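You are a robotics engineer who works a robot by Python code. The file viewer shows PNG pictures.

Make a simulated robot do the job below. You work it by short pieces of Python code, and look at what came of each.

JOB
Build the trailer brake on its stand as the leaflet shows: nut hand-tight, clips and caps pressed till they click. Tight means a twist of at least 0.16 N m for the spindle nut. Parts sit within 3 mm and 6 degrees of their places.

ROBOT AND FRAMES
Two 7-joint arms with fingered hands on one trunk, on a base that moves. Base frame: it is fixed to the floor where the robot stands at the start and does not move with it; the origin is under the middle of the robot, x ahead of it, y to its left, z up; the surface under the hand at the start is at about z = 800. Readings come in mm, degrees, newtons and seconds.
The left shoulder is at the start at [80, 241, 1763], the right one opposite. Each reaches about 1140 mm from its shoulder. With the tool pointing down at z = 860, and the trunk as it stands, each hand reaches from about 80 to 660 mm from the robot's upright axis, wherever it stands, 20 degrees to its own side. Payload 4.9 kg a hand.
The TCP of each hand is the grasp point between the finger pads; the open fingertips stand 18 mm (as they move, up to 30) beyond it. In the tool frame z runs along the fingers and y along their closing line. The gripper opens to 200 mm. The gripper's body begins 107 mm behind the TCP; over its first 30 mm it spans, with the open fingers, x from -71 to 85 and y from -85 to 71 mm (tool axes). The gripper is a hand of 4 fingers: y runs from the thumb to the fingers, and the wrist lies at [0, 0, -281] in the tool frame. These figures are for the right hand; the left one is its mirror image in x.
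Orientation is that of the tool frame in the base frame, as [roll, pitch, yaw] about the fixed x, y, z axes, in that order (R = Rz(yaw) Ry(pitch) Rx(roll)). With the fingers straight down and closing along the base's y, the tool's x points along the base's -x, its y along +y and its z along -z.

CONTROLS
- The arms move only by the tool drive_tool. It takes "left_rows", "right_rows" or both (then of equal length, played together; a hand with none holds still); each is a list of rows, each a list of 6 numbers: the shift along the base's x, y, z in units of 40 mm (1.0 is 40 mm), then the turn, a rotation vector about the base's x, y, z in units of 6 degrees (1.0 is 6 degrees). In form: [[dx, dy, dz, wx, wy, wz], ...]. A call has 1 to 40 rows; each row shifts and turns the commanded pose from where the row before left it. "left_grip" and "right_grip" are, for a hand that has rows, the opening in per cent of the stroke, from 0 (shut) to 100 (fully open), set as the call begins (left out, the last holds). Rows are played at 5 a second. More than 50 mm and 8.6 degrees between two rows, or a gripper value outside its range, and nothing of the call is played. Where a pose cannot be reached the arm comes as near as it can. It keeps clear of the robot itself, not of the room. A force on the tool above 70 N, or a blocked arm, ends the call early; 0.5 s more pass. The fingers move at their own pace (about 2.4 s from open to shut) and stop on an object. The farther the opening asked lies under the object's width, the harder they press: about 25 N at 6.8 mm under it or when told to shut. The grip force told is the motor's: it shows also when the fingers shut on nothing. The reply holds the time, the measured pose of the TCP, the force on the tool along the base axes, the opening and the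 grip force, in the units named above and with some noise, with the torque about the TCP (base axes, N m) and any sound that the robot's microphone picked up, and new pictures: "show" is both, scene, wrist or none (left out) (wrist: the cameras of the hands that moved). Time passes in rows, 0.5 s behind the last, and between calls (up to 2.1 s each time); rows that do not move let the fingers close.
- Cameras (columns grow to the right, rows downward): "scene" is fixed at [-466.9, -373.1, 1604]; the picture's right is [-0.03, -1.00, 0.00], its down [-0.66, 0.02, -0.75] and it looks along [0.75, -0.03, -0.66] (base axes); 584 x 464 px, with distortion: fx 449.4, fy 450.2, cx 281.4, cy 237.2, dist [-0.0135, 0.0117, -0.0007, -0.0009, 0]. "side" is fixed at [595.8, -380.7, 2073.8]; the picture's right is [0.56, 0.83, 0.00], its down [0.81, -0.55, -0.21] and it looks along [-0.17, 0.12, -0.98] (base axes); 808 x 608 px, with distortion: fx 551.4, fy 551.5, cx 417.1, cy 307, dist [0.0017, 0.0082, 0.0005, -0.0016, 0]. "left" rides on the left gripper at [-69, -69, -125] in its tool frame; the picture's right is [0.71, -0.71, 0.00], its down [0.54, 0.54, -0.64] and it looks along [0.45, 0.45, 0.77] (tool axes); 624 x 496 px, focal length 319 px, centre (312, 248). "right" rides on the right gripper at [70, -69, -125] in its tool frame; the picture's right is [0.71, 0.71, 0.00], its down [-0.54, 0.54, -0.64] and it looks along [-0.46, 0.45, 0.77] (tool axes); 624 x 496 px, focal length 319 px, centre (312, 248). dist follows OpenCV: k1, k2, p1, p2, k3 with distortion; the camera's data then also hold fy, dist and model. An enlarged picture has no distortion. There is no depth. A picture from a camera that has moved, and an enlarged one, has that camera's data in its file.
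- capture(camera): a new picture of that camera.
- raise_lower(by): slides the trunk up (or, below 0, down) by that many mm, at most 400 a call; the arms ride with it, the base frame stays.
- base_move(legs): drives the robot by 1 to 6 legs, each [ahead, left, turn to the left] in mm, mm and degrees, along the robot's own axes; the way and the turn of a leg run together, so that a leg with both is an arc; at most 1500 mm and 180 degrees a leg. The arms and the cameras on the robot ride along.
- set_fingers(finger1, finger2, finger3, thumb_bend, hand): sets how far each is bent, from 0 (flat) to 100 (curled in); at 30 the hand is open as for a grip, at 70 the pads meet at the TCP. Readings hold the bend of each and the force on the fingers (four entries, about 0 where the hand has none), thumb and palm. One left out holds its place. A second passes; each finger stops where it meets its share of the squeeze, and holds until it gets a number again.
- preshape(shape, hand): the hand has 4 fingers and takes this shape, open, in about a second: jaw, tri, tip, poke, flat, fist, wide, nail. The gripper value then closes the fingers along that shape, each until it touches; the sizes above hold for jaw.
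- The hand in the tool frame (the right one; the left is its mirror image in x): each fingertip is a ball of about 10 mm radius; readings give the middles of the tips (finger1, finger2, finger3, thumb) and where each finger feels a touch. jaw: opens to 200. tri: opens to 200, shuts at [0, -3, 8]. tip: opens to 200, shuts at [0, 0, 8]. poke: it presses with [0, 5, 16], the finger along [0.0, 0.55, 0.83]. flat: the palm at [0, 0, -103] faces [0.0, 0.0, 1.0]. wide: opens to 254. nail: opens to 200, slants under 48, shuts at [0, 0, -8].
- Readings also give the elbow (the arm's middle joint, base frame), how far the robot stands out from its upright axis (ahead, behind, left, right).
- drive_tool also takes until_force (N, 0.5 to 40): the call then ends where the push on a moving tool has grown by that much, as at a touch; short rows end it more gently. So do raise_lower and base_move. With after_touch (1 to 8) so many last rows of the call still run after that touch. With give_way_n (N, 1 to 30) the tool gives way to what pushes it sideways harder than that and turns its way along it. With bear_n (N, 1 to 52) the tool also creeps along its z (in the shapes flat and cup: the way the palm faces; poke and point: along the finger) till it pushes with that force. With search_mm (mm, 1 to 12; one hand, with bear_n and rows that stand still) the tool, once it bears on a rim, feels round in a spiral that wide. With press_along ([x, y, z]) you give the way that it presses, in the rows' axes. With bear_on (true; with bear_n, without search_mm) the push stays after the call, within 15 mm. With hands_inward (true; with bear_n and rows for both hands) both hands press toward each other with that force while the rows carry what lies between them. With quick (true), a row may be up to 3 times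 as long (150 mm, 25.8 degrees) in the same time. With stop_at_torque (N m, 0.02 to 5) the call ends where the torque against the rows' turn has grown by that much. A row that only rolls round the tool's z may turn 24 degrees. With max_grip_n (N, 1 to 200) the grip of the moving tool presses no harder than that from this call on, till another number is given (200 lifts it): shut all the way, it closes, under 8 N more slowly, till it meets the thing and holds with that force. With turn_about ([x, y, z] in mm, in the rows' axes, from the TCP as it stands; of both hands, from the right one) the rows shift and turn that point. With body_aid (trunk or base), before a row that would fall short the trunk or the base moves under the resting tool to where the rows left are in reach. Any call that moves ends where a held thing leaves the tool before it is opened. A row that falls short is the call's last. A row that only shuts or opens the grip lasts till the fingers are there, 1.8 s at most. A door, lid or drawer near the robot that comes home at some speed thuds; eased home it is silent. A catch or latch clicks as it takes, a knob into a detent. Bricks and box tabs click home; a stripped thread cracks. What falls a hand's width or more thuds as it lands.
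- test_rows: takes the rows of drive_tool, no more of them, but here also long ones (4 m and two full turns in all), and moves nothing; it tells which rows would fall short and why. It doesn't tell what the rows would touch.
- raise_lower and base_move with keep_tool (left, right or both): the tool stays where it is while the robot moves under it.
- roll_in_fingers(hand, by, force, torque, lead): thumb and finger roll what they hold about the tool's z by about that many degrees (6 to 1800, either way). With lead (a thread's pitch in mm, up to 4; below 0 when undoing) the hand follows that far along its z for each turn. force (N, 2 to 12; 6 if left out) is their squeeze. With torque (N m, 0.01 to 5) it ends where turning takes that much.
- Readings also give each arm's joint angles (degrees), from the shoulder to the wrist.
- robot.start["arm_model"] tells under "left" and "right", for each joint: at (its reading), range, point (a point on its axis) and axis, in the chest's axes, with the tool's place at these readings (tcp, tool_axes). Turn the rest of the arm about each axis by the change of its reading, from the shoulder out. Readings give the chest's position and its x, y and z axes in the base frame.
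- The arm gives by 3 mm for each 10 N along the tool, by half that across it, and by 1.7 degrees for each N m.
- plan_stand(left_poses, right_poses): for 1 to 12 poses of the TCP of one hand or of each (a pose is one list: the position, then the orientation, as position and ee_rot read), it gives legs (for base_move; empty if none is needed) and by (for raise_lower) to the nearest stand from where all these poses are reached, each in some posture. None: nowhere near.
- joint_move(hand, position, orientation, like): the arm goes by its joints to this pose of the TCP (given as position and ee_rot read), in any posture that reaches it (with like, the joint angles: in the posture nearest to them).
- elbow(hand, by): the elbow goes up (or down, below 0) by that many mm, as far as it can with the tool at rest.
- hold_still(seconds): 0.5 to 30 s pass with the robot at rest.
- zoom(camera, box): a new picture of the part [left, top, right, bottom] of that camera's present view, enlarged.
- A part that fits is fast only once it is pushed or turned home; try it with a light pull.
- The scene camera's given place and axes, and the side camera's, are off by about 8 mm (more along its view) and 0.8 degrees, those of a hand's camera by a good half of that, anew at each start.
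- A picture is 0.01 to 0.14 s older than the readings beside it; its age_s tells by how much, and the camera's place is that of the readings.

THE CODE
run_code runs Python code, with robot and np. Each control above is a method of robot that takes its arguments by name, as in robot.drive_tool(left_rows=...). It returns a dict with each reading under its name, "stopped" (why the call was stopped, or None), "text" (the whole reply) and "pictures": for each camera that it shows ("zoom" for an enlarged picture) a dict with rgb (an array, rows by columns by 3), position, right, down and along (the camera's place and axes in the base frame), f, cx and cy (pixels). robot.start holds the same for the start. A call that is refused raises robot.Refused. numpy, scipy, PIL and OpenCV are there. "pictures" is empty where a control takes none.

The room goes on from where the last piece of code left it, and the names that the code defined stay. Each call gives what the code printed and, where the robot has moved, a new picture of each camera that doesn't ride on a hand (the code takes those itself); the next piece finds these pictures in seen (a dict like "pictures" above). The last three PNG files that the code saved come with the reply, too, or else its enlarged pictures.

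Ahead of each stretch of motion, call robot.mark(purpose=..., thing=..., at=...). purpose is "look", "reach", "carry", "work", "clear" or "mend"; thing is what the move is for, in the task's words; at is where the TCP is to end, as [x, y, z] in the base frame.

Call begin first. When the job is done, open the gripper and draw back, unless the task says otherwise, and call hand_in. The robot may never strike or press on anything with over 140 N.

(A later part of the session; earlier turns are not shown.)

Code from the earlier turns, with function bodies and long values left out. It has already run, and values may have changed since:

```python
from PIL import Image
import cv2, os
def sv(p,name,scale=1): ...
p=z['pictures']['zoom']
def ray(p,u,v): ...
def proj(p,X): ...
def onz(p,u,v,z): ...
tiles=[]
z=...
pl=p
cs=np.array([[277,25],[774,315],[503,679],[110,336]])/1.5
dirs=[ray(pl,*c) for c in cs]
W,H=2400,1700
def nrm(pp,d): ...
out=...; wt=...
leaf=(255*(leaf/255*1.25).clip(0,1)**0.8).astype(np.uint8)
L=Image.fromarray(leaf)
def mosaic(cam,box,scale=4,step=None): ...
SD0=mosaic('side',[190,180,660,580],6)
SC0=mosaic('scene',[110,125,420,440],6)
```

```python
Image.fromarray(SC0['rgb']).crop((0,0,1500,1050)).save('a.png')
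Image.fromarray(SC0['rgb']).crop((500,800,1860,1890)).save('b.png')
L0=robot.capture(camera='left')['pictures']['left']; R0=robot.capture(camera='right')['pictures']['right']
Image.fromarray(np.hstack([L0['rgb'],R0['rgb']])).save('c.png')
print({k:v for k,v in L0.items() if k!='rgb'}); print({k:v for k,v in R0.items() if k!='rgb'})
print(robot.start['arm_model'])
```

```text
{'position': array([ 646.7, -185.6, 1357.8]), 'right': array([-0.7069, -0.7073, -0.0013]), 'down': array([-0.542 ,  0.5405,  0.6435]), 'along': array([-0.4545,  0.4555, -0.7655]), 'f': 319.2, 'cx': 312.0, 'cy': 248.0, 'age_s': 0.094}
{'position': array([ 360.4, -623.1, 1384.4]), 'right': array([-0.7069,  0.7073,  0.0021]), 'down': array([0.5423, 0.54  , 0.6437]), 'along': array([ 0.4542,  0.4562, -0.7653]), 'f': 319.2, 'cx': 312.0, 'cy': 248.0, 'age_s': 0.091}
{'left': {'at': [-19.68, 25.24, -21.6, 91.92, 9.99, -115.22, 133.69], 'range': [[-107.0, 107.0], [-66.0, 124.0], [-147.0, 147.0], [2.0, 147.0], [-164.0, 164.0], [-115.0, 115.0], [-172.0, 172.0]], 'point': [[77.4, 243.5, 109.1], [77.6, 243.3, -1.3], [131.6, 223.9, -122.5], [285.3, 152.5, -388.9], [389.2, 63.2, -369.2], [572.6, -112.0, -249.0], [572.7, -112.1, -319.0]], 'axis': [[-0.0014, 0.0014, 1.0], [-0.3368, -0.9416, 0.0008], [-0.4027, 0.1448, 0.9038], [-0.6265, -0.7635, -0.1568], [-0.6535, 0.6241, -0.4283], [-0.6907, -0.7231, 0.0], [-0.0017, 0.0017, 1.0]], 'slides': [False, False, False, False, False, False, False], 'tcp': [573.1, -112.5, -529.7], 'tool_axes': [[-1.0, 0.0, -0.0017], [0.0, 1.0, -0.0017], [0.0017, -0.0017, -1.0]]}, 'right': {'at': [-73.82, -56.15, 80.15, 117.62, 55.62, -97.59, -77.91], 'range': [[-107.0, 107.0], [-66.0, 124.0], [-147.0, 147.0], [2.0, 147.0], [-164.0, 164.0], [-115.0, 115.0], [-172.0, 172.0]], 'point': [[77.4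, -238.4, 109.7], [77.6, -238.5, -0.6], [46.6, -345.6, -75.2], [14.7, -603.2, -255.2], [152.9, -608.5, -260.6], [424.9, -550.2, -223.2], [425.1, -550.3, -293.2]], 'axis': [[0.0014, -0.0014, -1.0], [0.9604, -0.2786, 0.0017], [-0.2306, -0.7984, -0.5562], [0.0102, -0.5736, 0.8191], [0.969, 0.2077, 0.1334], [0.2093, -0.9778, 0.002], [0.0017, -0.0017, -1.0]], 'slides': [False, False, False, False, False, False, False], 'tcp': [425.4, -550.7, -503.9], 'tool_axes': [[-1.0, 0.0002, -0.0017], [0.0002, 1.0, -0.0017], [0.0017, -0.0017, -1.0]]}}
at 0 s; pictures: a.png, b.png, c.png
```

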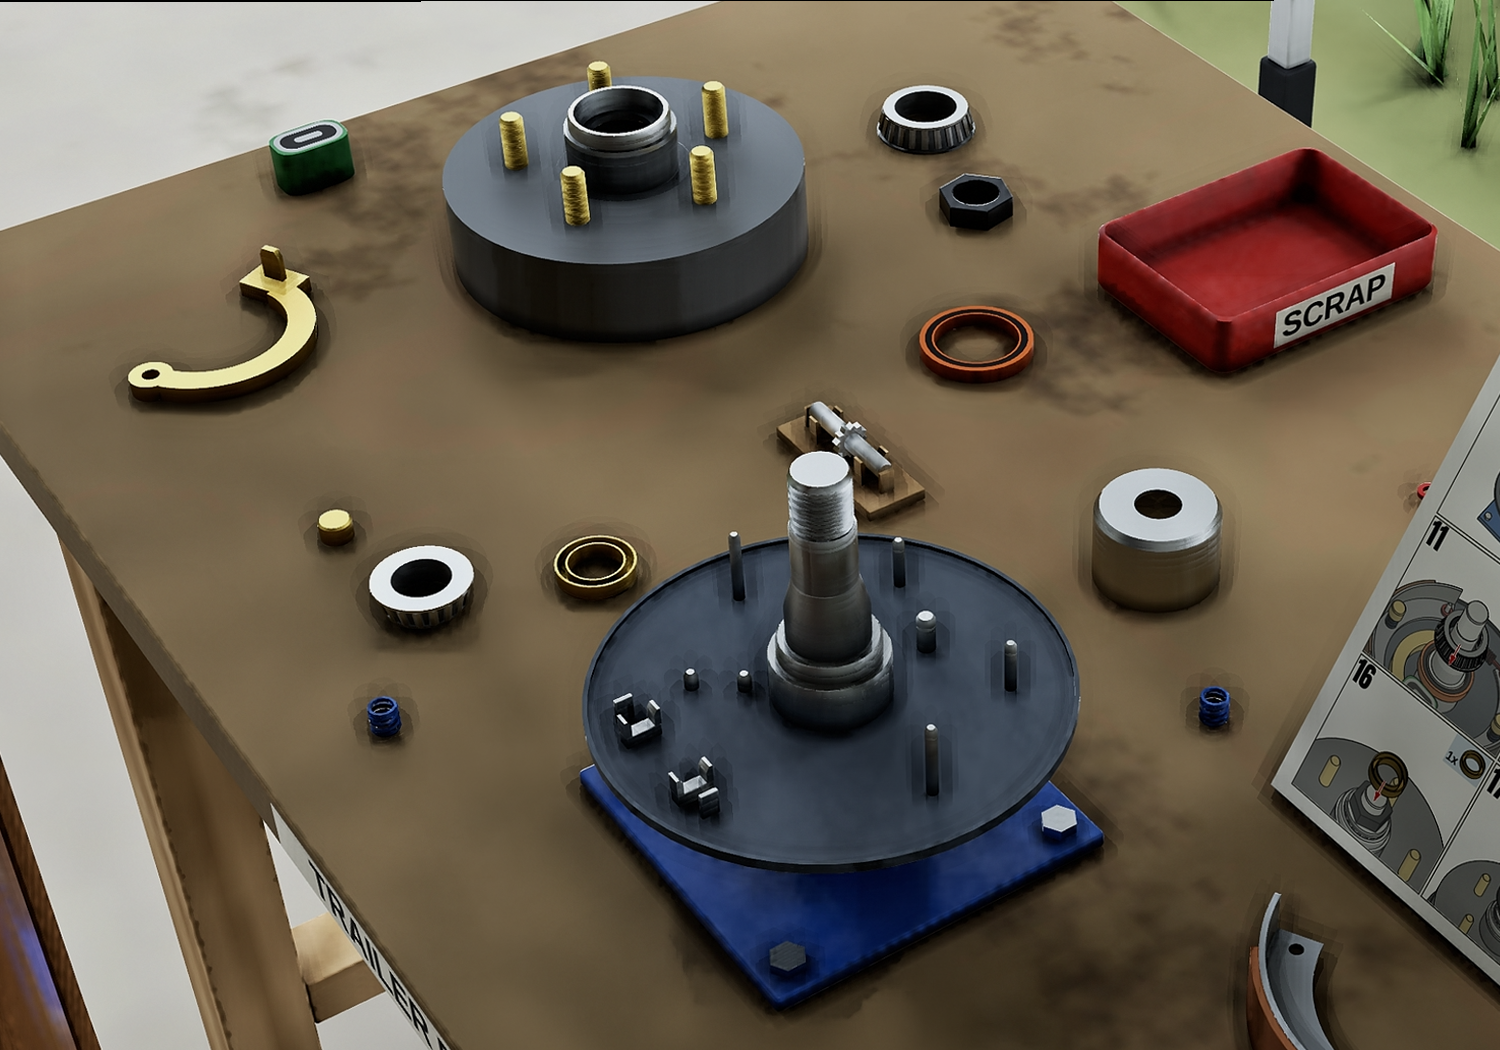

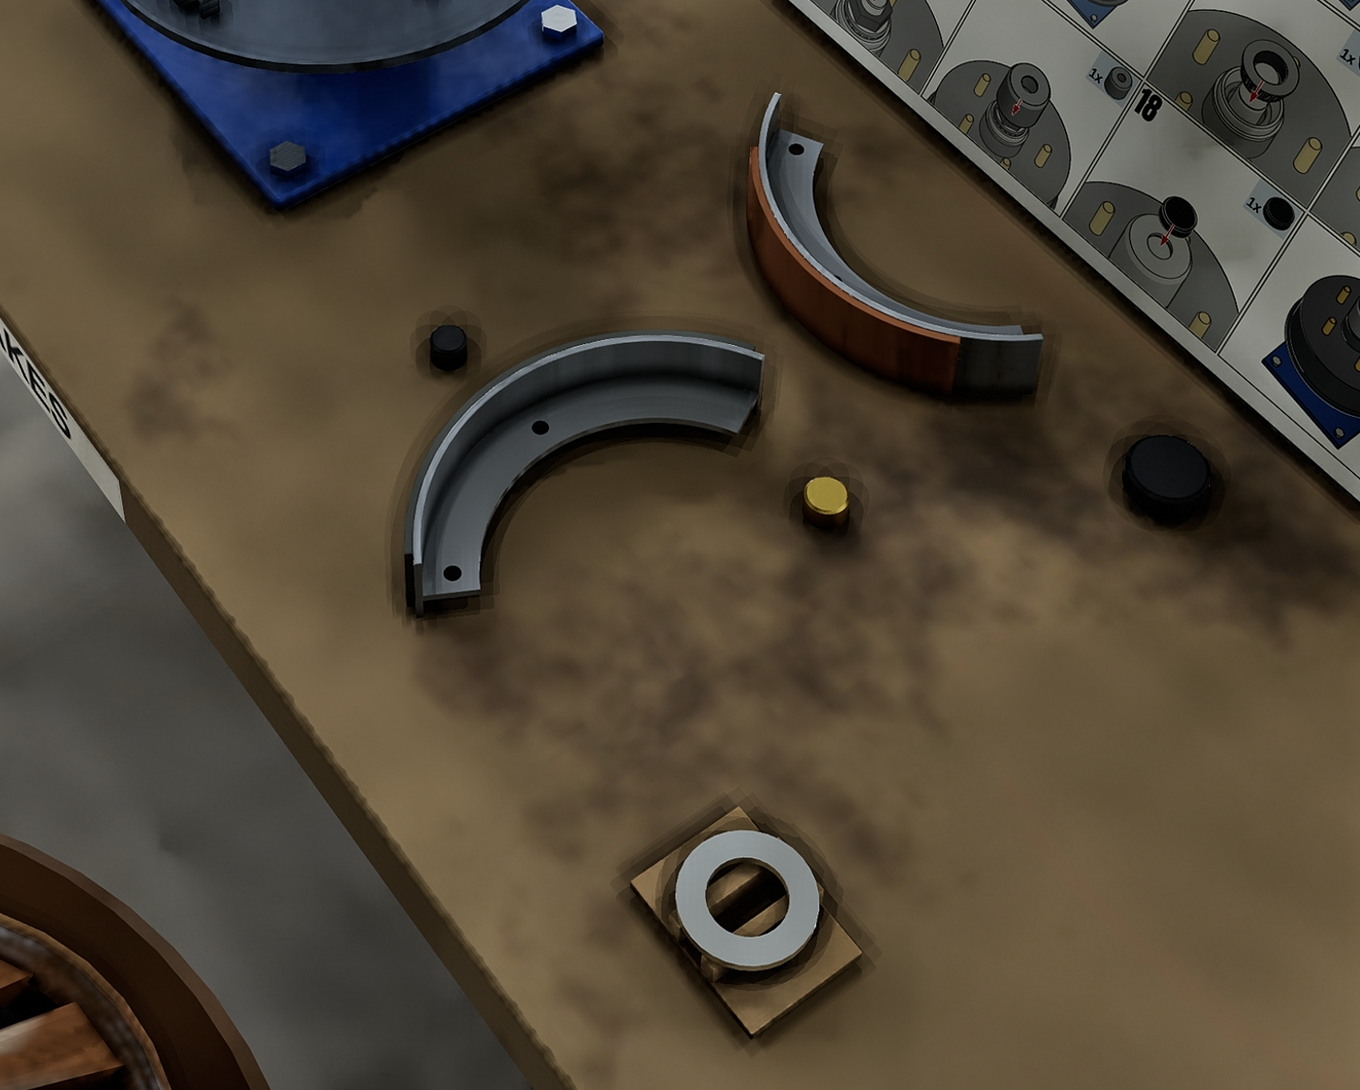

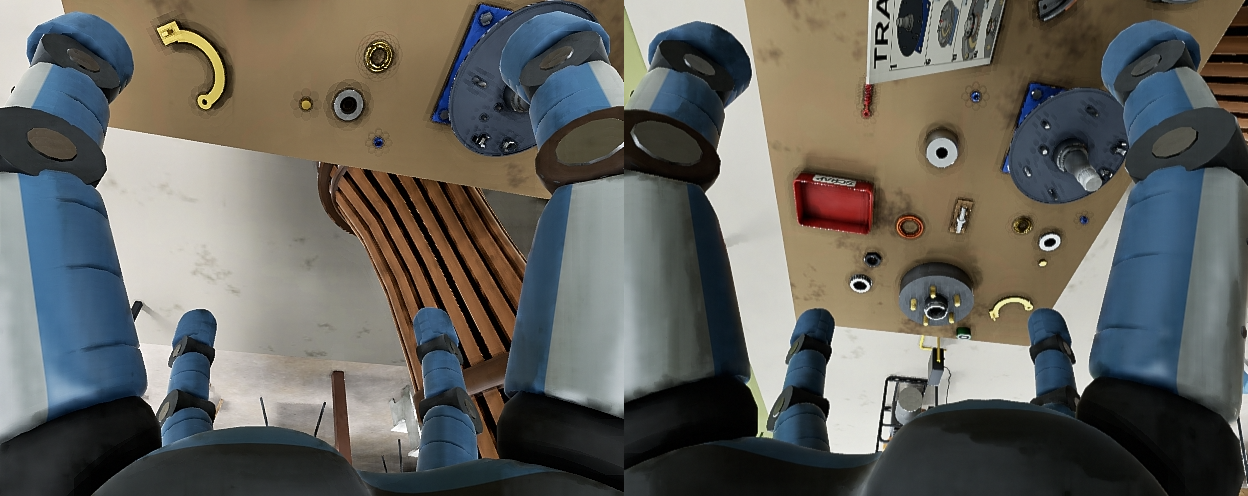

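```python
L0=mosaic('left',[130,0,560,180],4)
R0=mosaic('right',[150,0,520,360],4)
sv(L0,'a.png'); sv(R0,'b.png')
st0=robot.start
```

```text
at 0 s; pictures: a.png, b.png
```

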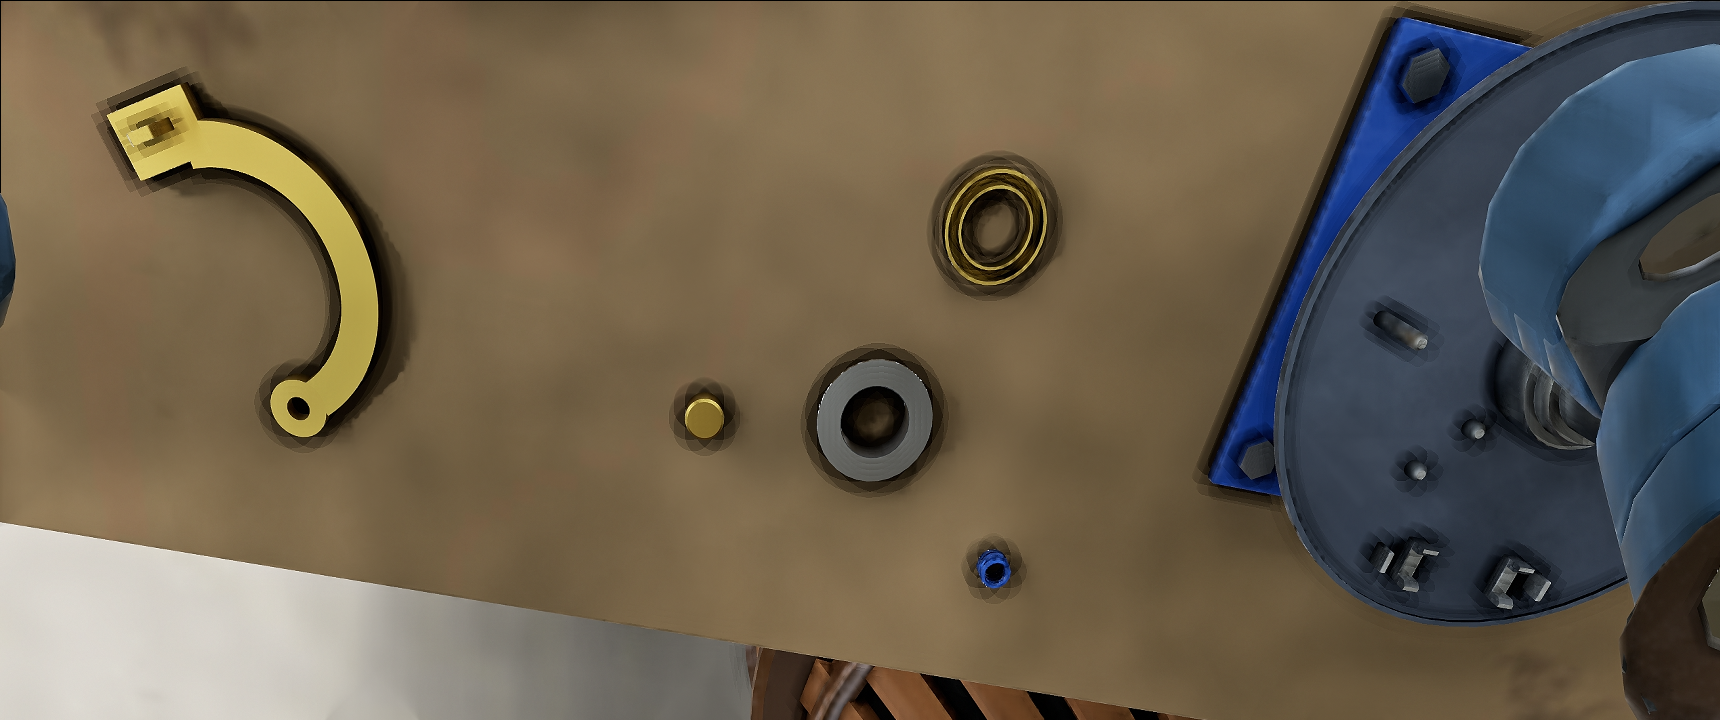

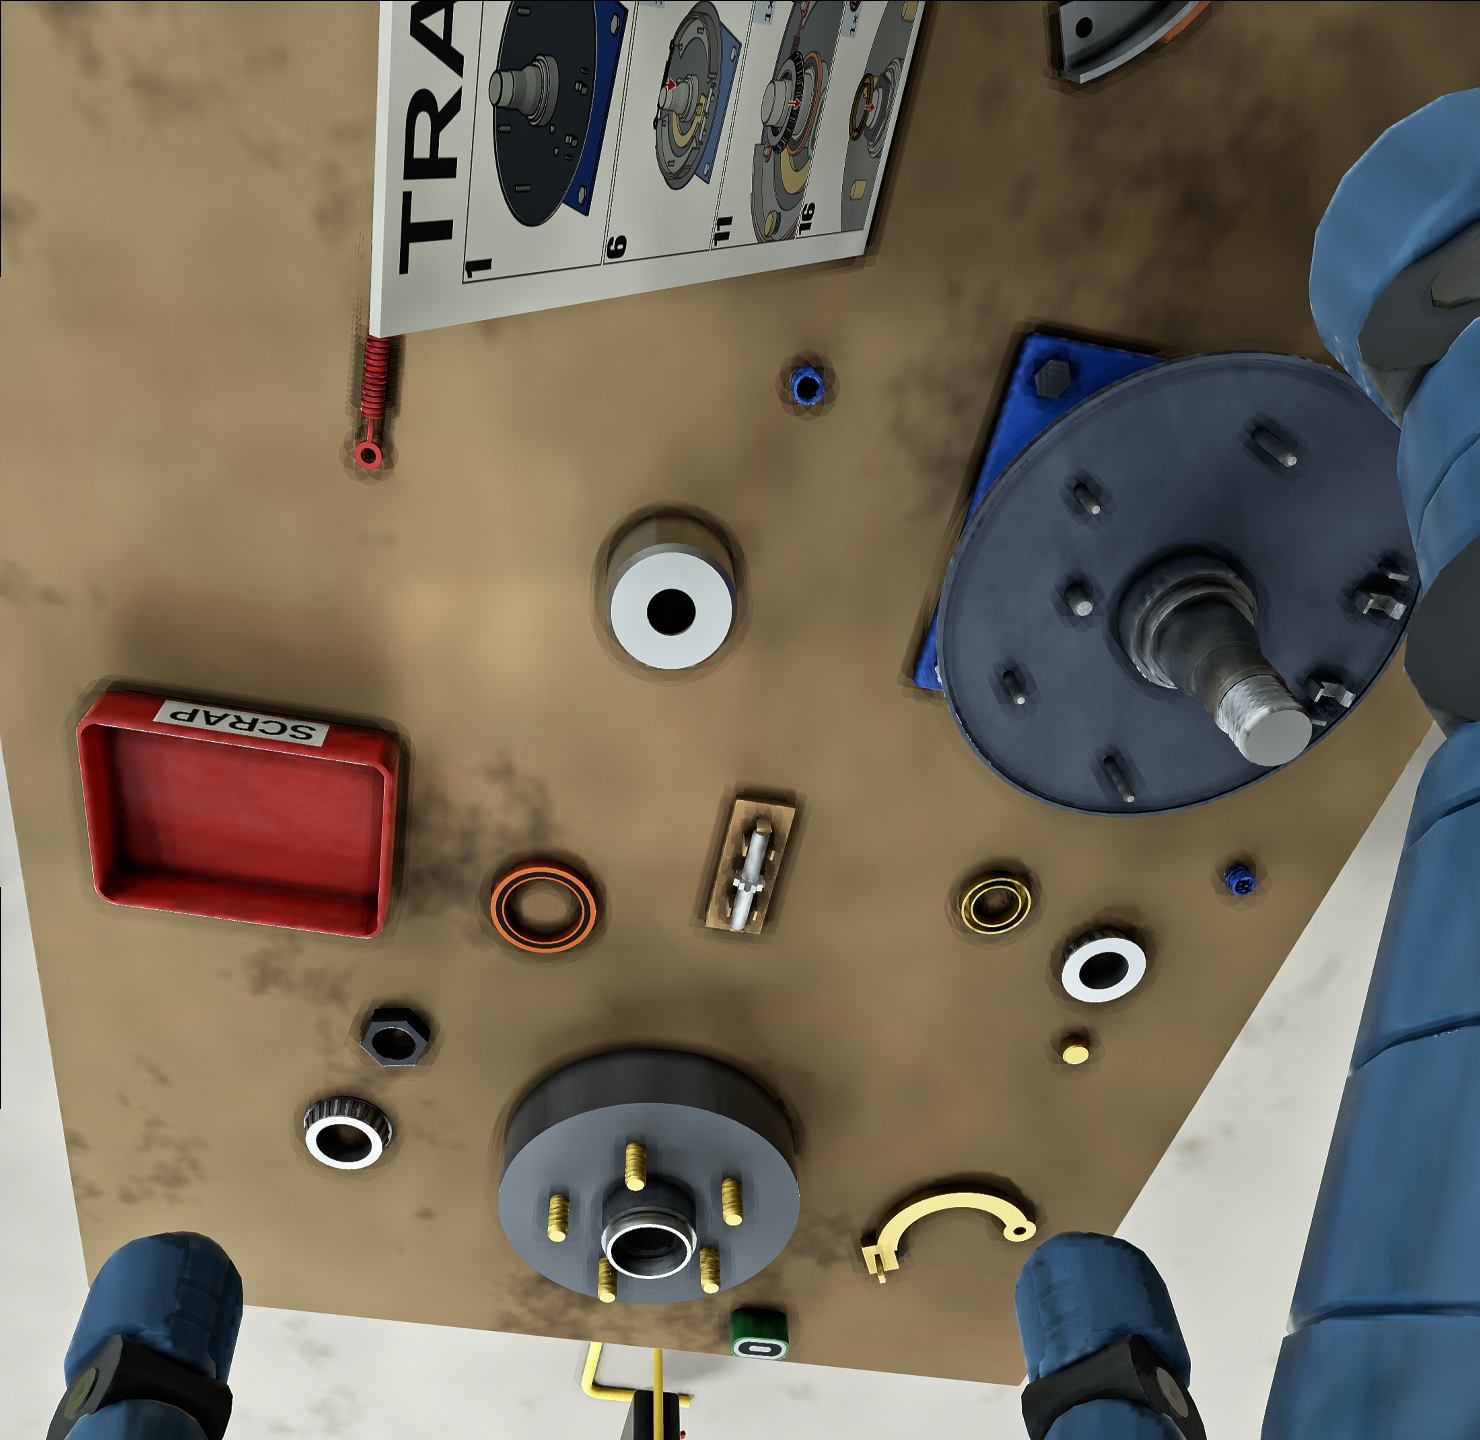

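```python
from scipy.optimize import least_squares
from scipy.spatial.transform import Rotation as Rot
from scipy.sparse import lil_matrix
np.set_printoptions(precision=1,suppress=True,linewidth=150)
PICS={'SD0':('side',SD0),'SC0':('scene',SC0),'L0':('left',L0),'R0':('right',R0)}
OBS=[]
def ob(name,**k):
    for pn,uv in k.items(): OBS.append((name,pn,np.array(uv[:2],float),uv[2] if len(uv)>2 else 1.0))
ob('spindle',SD0=(1111,705),SC0=(820,469),R0=(1274,733))
ob('holdR',SD0=(941,684),SC0=(932,728),R0=(1291,460))
ob('ancR',SD0=(963,869),SC0=(1010,643),R0=(1096,509))
ob('pivot',SD0=(1079,876),SC0=(926,616),R0=(1083,606))
ob('ancL',SD0=(1166,947),SC0=(898,540),R0=(1020,700))
ob('holdL',SD0=(1307,823),SC0=(734,534),R0=(1130,797),L0=(1421,343))
ob('stub1',SD0=(1210,720),SC0=(744,674),L0=(1479,431))
ob('stub2',SD0=(1259,690),SC0=(690,672),L0=(1419,472))
ob('dust',SD0=(1052,1344),SC0=(1158,504),R0=(671,611))
ob('seal',SD0=(1507,1627),SC0=(976,338),R0=(543,909))
ob('nut',SD0=(1716,1939),SC0=(976,191),R0=(394,1043))
ob('ibear',SD0=(1921,2107),SC0=(926,104),R0=(344,1142))
ob('hub',SD0=(2118,1584),SC0=(619,110),R0=(649,1251))
ob('stud0',SD0=(1953,1575),SC0=(702,152),R0=(636,1183))
ob('stud1',SD0=(2066,1426),SC0=(573,172),R0=(733,1218))
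ob('stud2',SD0=(2243,1494),SC0=(511,118),R0=(711,1286))
ob('stud3',SD0=(2243,1687),SC0=(599,66),R0=(607,1296))
ob('stud4',SD0=(2063,1739),SC0=(713,87),R0=(557,1235))
ob('magnet',SD0=(2587,1451),SC0=(309,136),R0=(760,1349))
ob('obear',SD0=(1752,820),SC0=(421,578),L0=(874,420),R0=(1104,970))
ob('retainer',SD0=(1618,970),SC0=(596,561),L0=(996,227),R0=(996,905))
ob('capL',SC0=(335,520),L0=(704,417),R0=(1076,1053))
ob('sprL',SD0=(1634,639),SC0=(383,707),L0=(995,571),R0=(1243,884))
ob('sprR',SD0=(871,1156),SC0=(1215,698),R0=(807,387))
ob('levhole',SC0=(150,374),L0=(298,408),R0=(1019,1230))
ob('eye1',SD0=(835,1670),R0=(368,455))
ob('shL_anc',SD0=(618,868),SC0=(1296,949),R0=(1083,27))
ob('shR_anc',SD0=(653,295),SC0=(952,1373))
ob('shR_hold',SD0=(665,455),SC0=(1040,1227))
ob('clip',SD0=(793,499),SC0=(948,1138))
ob('capR',SD0=(418,538),SC0=(1326,1294))
ob('plug',SD0=(161,719),SC0=(1666,1269))
ob('washer',SD0=(307,182),SC0=(1247,1697))
ob('baseA',SC0=(1058,820),R0=(1052,378))
ob('levc1',SC0=(241,285),L0=(141,181))
ob('tabcorner',SC0=(1272,790),R0=(864,254))
CAMS=['side','scene','left','right']
CE={c:np.zeros(6) for c in CAMS}
PE={}
def axes(p):
    M=np.stack([p['right'],p['down'],p['along']],1); U,_,V=np.linalg.svd(M); return U@V
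def corr(cam,p,e=None):
    e=CE[cam] if e is None else e
    M=axes(p); M2=M@Rot.from_rotvec(np.radians(e[3:6])).as_matrix()
    q=dict(p); q.update(position=p['position']+M@e[:3],right=M2[:,0],down=M2[:,1],along=M2[:,2]); return q
def cp(n):
    c,p=PICS[n]; return corr(c,p,CE[c]+PE.get(n,0))
def tri(obs):
    A=np.zeros((3,3));b=np.zeros(3)
    for p,uv in obs:
        d=ray(p,*uv[:2]); d/=np.linalg.norm(d); w=1.0
        P=np.eye(3)-np.outer(d,d); A+=P; b+=P@p['position']
    return np.linalg.solve(A+1e-9*np.eye(3),b)
PT={}
PRI={}   # name -> (xyz, sigma xyz)
def BA(verbose=True):
    names=sorted({o[0] for o in OBS}); idx={n:i for i,n in enumerate(names)}
    hp=[n for n in PICS if PICS[n][0] in('left','right') and any(o[1]==n for o in OBS)]
    X0=np.array([PT[n] if n in PT else (PRI[n][0] if n in PRI else tri([(cp(o[1]),o[2]) for o in OBS if o[0]==n])) for n in names])
    x0=np.concatenate([np.concatenate([CE[c] for c in CAMS]),np.concatenate([PE.get(n,np.zeros(6)) for n in hp]),X0.ravel()])
    byp={}
    for o in OBS: byp.setdefault(o[1],[]).append(o)
    arr={n:(np.array([idx[o[0]] for o in l]),np.array([o[2] for o in l]),np.array([o[3] for o in l])) for n,l in byp.items()}
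    k0=24+6*len(hp)
    def res(x):
        r=[];X=x[k0:].reshape(-1,3)
        for n,(ii,uv,s) in arr.items():
            c,p=PICS[n]; e=x[6*CAMS.index(c):][:6]
            if n in hp: e=e+x[24+6*hp.index(n):][:6]
            r.append(((proj(corr(c,p,e),X[ii])-uv)/s[:,None]).ravel())
        for i,c in enumerate(CAMS):
            s=np.array([5,5,8,.5,.5,.5]) if i<2 else np.array([3,3,4,.3,.3,.3])
            r.append(x[6*i:6*i+6]/s)
        r.append((x[24:k0].reshape(-1,6)/np.array([.25,.25,.25,.04,.04,.04])).ravel())
        for n,(P,s) in PRI.items():
            if n in idx: r.append((X[idx[n]]-P)/s)
        return np.concatenate(r)
    s=least_squares(res,x0,loss='soft_l1',f_scale=2,x_scale='jac')
    x=s.x
    for i,c in enumerate(CAMS): CE[c]=x[6*i:6*i+6].copy()
    for i,n in enumerate(hp): PE[n]=x[24+6*i:][:6].copy()
    for n in names: PT[n]=x[k0:].reshape(-1,3)[idx[n]].copy()
    if verbose:
        for c in CAMS: print(c,np.round(CE[c],2).tolist())
        for o in OBS:
            e=proj(cp(o[1]),PT[o[0]])-o[2]
            if np.linalg.norm(e)/o[3]>2.5: print('  res',o[0],o[1],e)
        print('rms',np.sqrt(np.mean(s.fun**2)))
    return s
s=BA()
for n in PT: print(n,PT[n])
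```

```text
side [-2.49, 2.52, -10.32, -0.44, 0.63, -0.09]
scene [1.7, 3.64, 15.23, -0.09, -0.8, -0.84]
left [-0.99, -1.69, -1.68, -0.44, -0.02, 0.11]
right [4.85, 0.71, -1.93, 0.49, -0.15, -0.08]
  res spindle SD0 [-1.2  2.3]
  res spindle R0 [1.3 2.4]
  res tabcorner SC0 [-2.7 -0.7]
rms 0.5852067472725389
ancL [ 420.9 -335.4  894.4]
ancR [ 355.3 -381.1  893.7]
baseA [ 338.1 -400.6  811.8]
capL [543.5 -66.6 811.3]
capR [ 104.9 -488.8  807.9]
clip [ 174.5 -356.5  809.3]
dust [ 513.1 -449.8  840.6]
eye1 [ 566.3 -583.5  807.6]
holdL [ 412.6 -268.6  904.6]
holdR [ 295.1 -350.9  903.4]
hub [ 796.2 -181.1  883.8]
ibear [ 914.2 -338.5  819.5]
levc1 [746.4  19.8 810.1]
levhole [662.5  46.7 812. ]
magnet [864.2   1.9 830.6]
nut [ 826.4 -366.6  815.6]
obear [ 494.8 -115.1  815.7]
pivot [ 380.1 -347.4  887. ]
plug [ 112.8 -609.4  809.3]
retainer [ 513.3 -191.6  809.9]
seal [ 693.2 -367.1  809.5]
shL_anc [ 264.1 -492.2  812.4]
shR_anc [  71.7 -358.4  811.9]
shR_hold [ 131.7 -389.4  812.2]
spindle [ 354.  -309.9  980.7]
sprL [ 409.2 -111.4  813.8]
sprR [ 412.9 -470.3  811.6]
stub1 [ 355.9 -274.5  877.9]
stub2 [ 357.1 -252.8  877.9]
stud0 [ 761.7 -226.8  879. ]
stud1 [ 742.5 -162.8  878.9]
stud2 [ 796.9 -124.5  879.1]
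stud3 [ 849.9 -164.9  880.2]
stud4 [ 828.7 -227.7  879.1]
tabcorner [ 364.8 -490.5  802.7]
washer [ -46.4 -449.3  813.4]
at 0 s; pictures: none, as the robot has not moved
```

```python
from PIL import ImageDraw
def ortho(p,c,half,ppm=8,ang=0,grid=10,marks=(),gain=1.0,gamma=1.0,hy=None):
    # image right = direction ang (deg, base), image up = ang+90
    hy=hy or half
    n=int(2*half*ppm); m=int(2*hy*ppm); a=np.radians(ang); ex=np.array([np.cos(a),np.sin(a),0]); ey=np.array([-np.sin(a),np.cos(a),0])
    u=(np.arange(n)-n/2)/ppm; v=-(np.arange(m)-m/2)/ppm
    X=np.array(c,float)+u[None,:,None]*ex+v[:,None,None]*ey
    uv=proj(p,X).astype(np.float32)
    im=cv2.remap(p['rgb'],uv[...,0],uv[...,1],cv2.INTER_CUBIC)
    im=(255*np.clip(im/255*gain,0,1)**gamma).astype(np.uint8)
    I=Image.fromarray(im); d=ImageDraw.Draw(I,'RGBA')
    if grid:
        for g in np.arange(-(half//grid)*grid,half+.1,grid):
            d.line([(n/2+g*ppm,0),(n/2+g*ppm,m)],fill=(0,255,255,110 if g==0 else 45)); d.text((n/2+g*ppm+2,0),'%g'%g,fill=(255,255,0,255))
        for g in np.arange(-(hy//grid)*grid,hy+.1,grid):
            d.line([(0,m/2-g*ppm),(n,m/2-g*ppm)],fill=(0,255,255,110 if g==0 else 45)); d.text((0,m/2-g*ppm+1),'%g'%g,fill=(255,255,0,255))
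    for P in marks:
        q=np.array(P[:3],float)-c; x=n/2+q@ex*ppm; y=m/2-q@ey*ppm
        d.line([(x-5,y),(x+5,y)],fill=(255,0,255,255)); d.line([(x,y-5),(x,y+5)],fill=(255,0,255,255))
    return I
def elev(p,c,half,hz,ppm=8,grid=5,gain=1.0,gamma=1.0):
    # vertical plane through c facing the camera
    c=np.array(c,float); d=c-p['position']; d[2]=0; d/=np.linalg.norm(d); ex=np.array([d[1],-d[0],0]); ey=np.array([0,0,1.])
    n=int(2*half*ppm); m=int(2*hz*ppm)
    u=(np.arange(n)-n/2)/ppm; v=-(np.arange(m)-m/2)/ppm
    uv=proj(p,c+u[None,:,None]*ex+v[:,None,None]*ey).astype(np.float32)
    im=cv2.remap(p['rgb'],uv[...,0],uv[...,1],cv2.INTER_CUBIC); im=(255*np.clip(im/255*gain,0,1)**gamma).astype(np.uint8)
    I=Image.fromarray(im); d=ImageDraw.Draw(I,'RGBA')
    for g in np.arange(-(half//grid)*grid,half+.1,grid):
        d.line([(n/2+g*ppm,0),(n/2+g*ppm,m)],fill=(0,255,255,110 if g==0 else 40)); d.text((n/2+g*ppm+2,0),'%g'%g,fill=(255,255,0,255))
    for g in np.arange(np.ceil((c[2]-hz)/grid)*grid,c[2]+hz,grid):
        y=m/2-(g-c[2])*ppm; d.line([(0,y),(n,y)],fill=(0,255,255,40)); d.text((0,y-10),'%g'%g,fill=(255,255,0,255))
    return I
def cat(ims,name,cols=None):
    ims=[Image.fromarray(i) if isinstance(i,np.ndarray) else i for i in ims]
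    cols=cols or len(ims); w=max(i.width for i in ims); rows=[ims[k:k+cols] for k in range(0,len(ims),cols)]
    Wd=max(sum(i.width+4 for i in r) for r in rows); Hh=sum(max(i.height for i in r)+4 for r in rows)
    O=Image.new('RGB',(Wd,Hh)); y=0
    for r in rows:
        x=0
        for i in r: O.paste(i,(x,y)); x+=i.width+4
        y+=max(i.height for i in r)+4
    O.save(name)
C=PT['spindle'][:2]
ortho(cp('SD0'),[*C,868],110,6,ang=35-180,gain=1.5,gamma=.8).save('a.png')
cat([elev(cp('SC0'),[*C,900],50,105,6,gain=1.3,gamma=.7),elev(cp('SC0'),[*PT['holdR'][:2],885],15,30,10,gain=1.3,gamma=.7),elev(cp('SC0'),[*PT['pivot'][:2],880],15,30,10,gain=1.3,gamma=.7)],'b.png')
ortho(cp('L0'),[705,15,812],75,8,ang=-20).save('c.png')
```

```text
at 0 s; pictures: a.png, b.png, c.png
```

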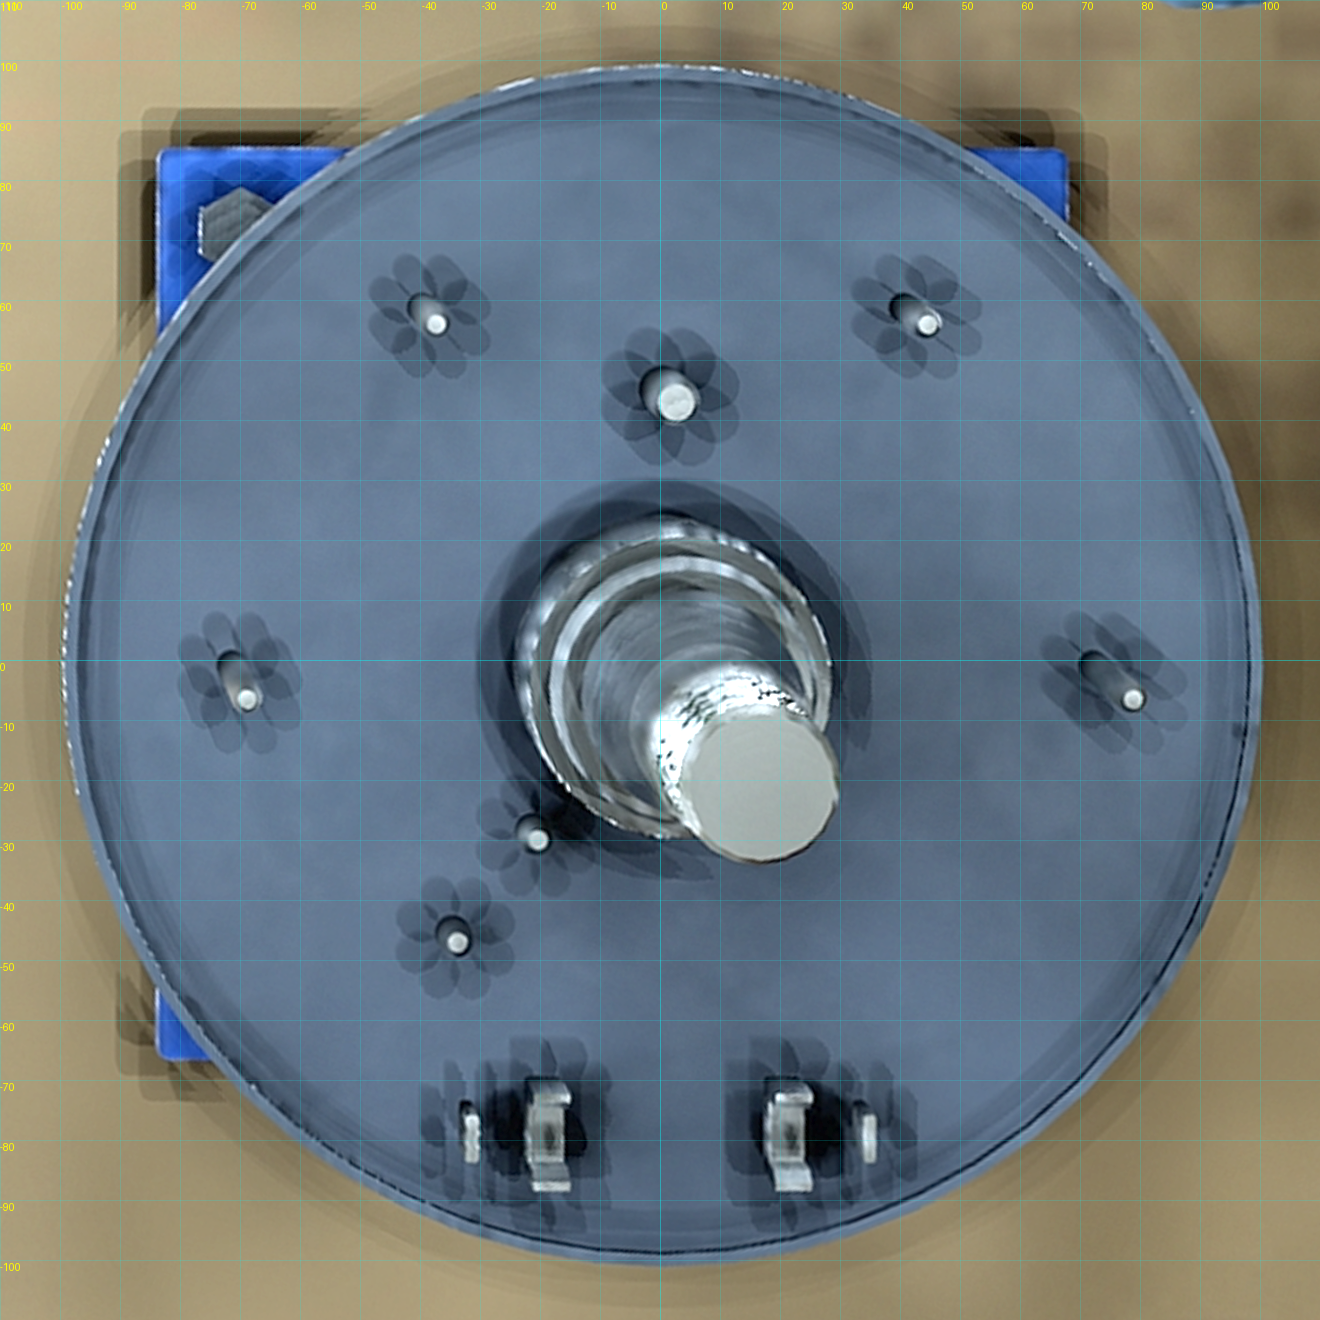

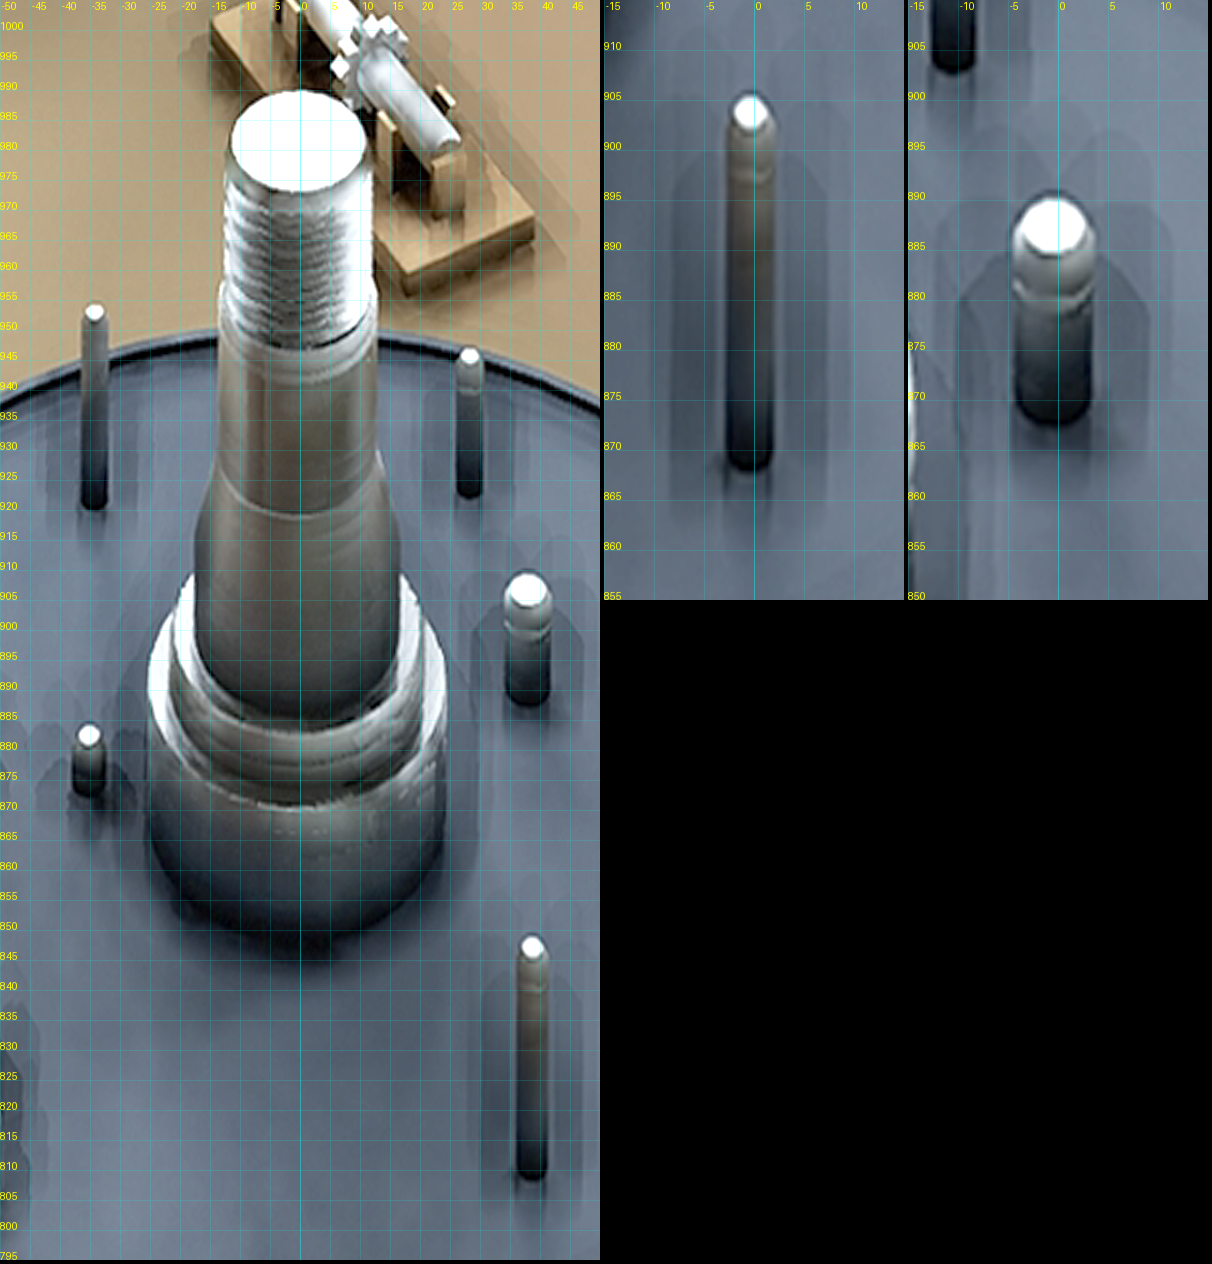

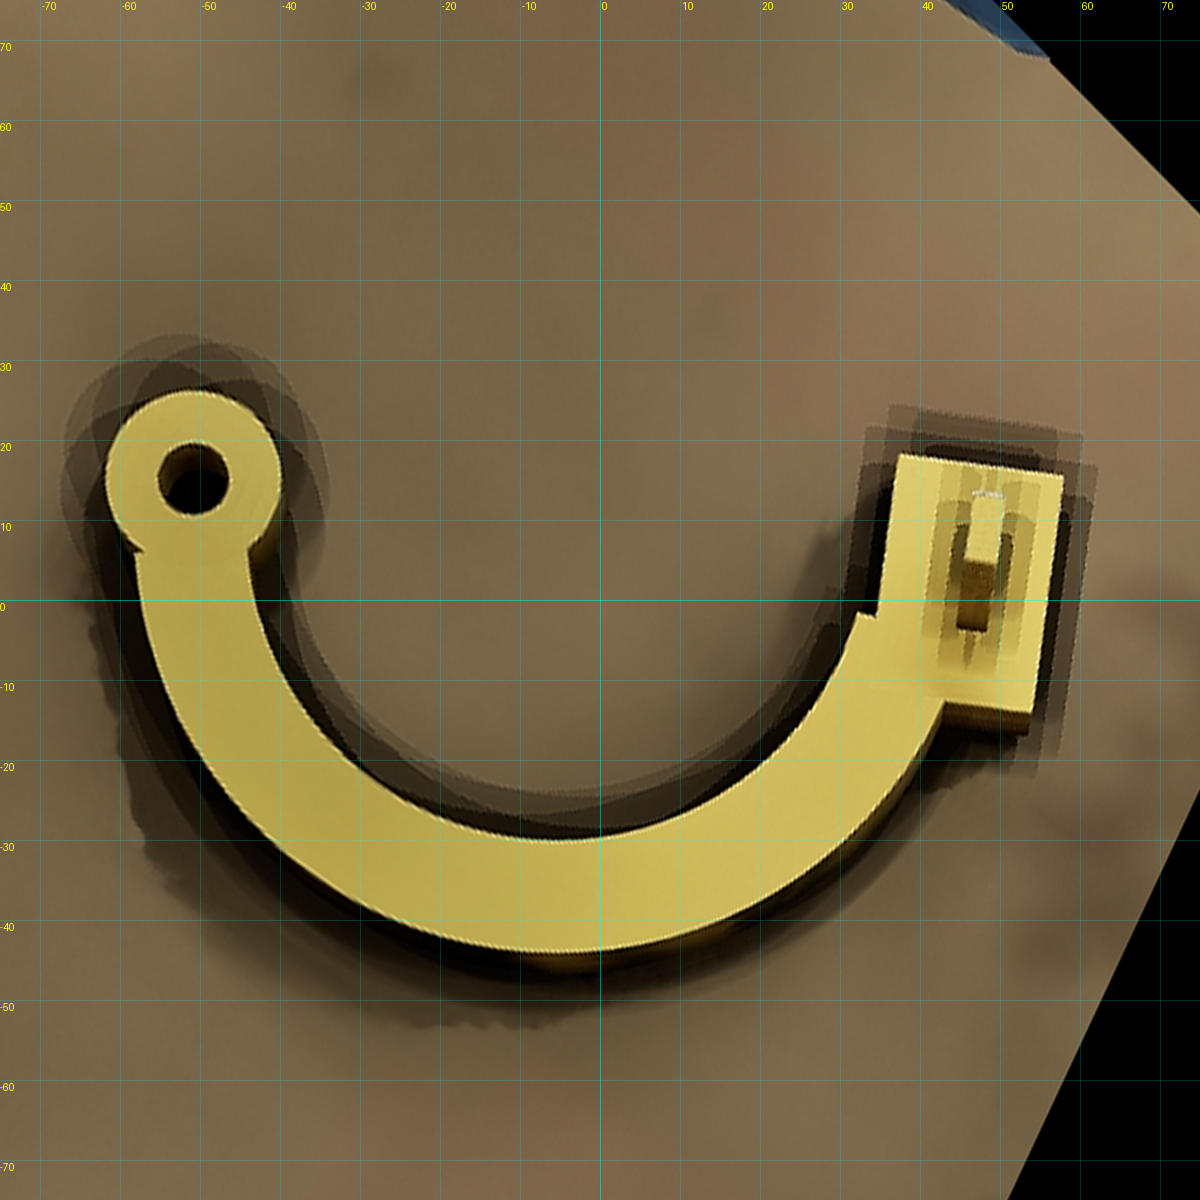

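```python
H0=mosaic('scene',[290,0,440,110],6)
Hc=corr('scene',H0)
cat([elev(Hc,[428.8,-554.1,1310],140,80,5,grid=10,gain=1.3,gamma=.7)],'a.png')
S=cp('SC0')
def el(n,half=20,hz=22,ppm=9,dz=-6): 
    I=elev(S,PT[n]+[0,0,dz],half,hz,ppm,gain=1.2,gamma=.65); ImageDraw.Draw(I).text((30,20),n,fill=(255,0,0)); return I
cat([el('clip'),el('capR'),el('capL'),el('sprL'),el('plug'),el('sprR'),el('nut',25,25,7),el('retainer',25,25,7)],'b.png',4)
cat([el('obear',32,32,6,-8),el('ibear',32,32,6,-8),el('seal',32,32,6),el('washer',32,32,6),el('dust',32,42,6,-18),el('magnet',32,32,6,-14),elev(S,[600,-292,820],45,35,8,gain=1.2,gamma=.65)],'c.png',4)
```

```text
at 0 s; pictures: a.png, b.png, c.png
```

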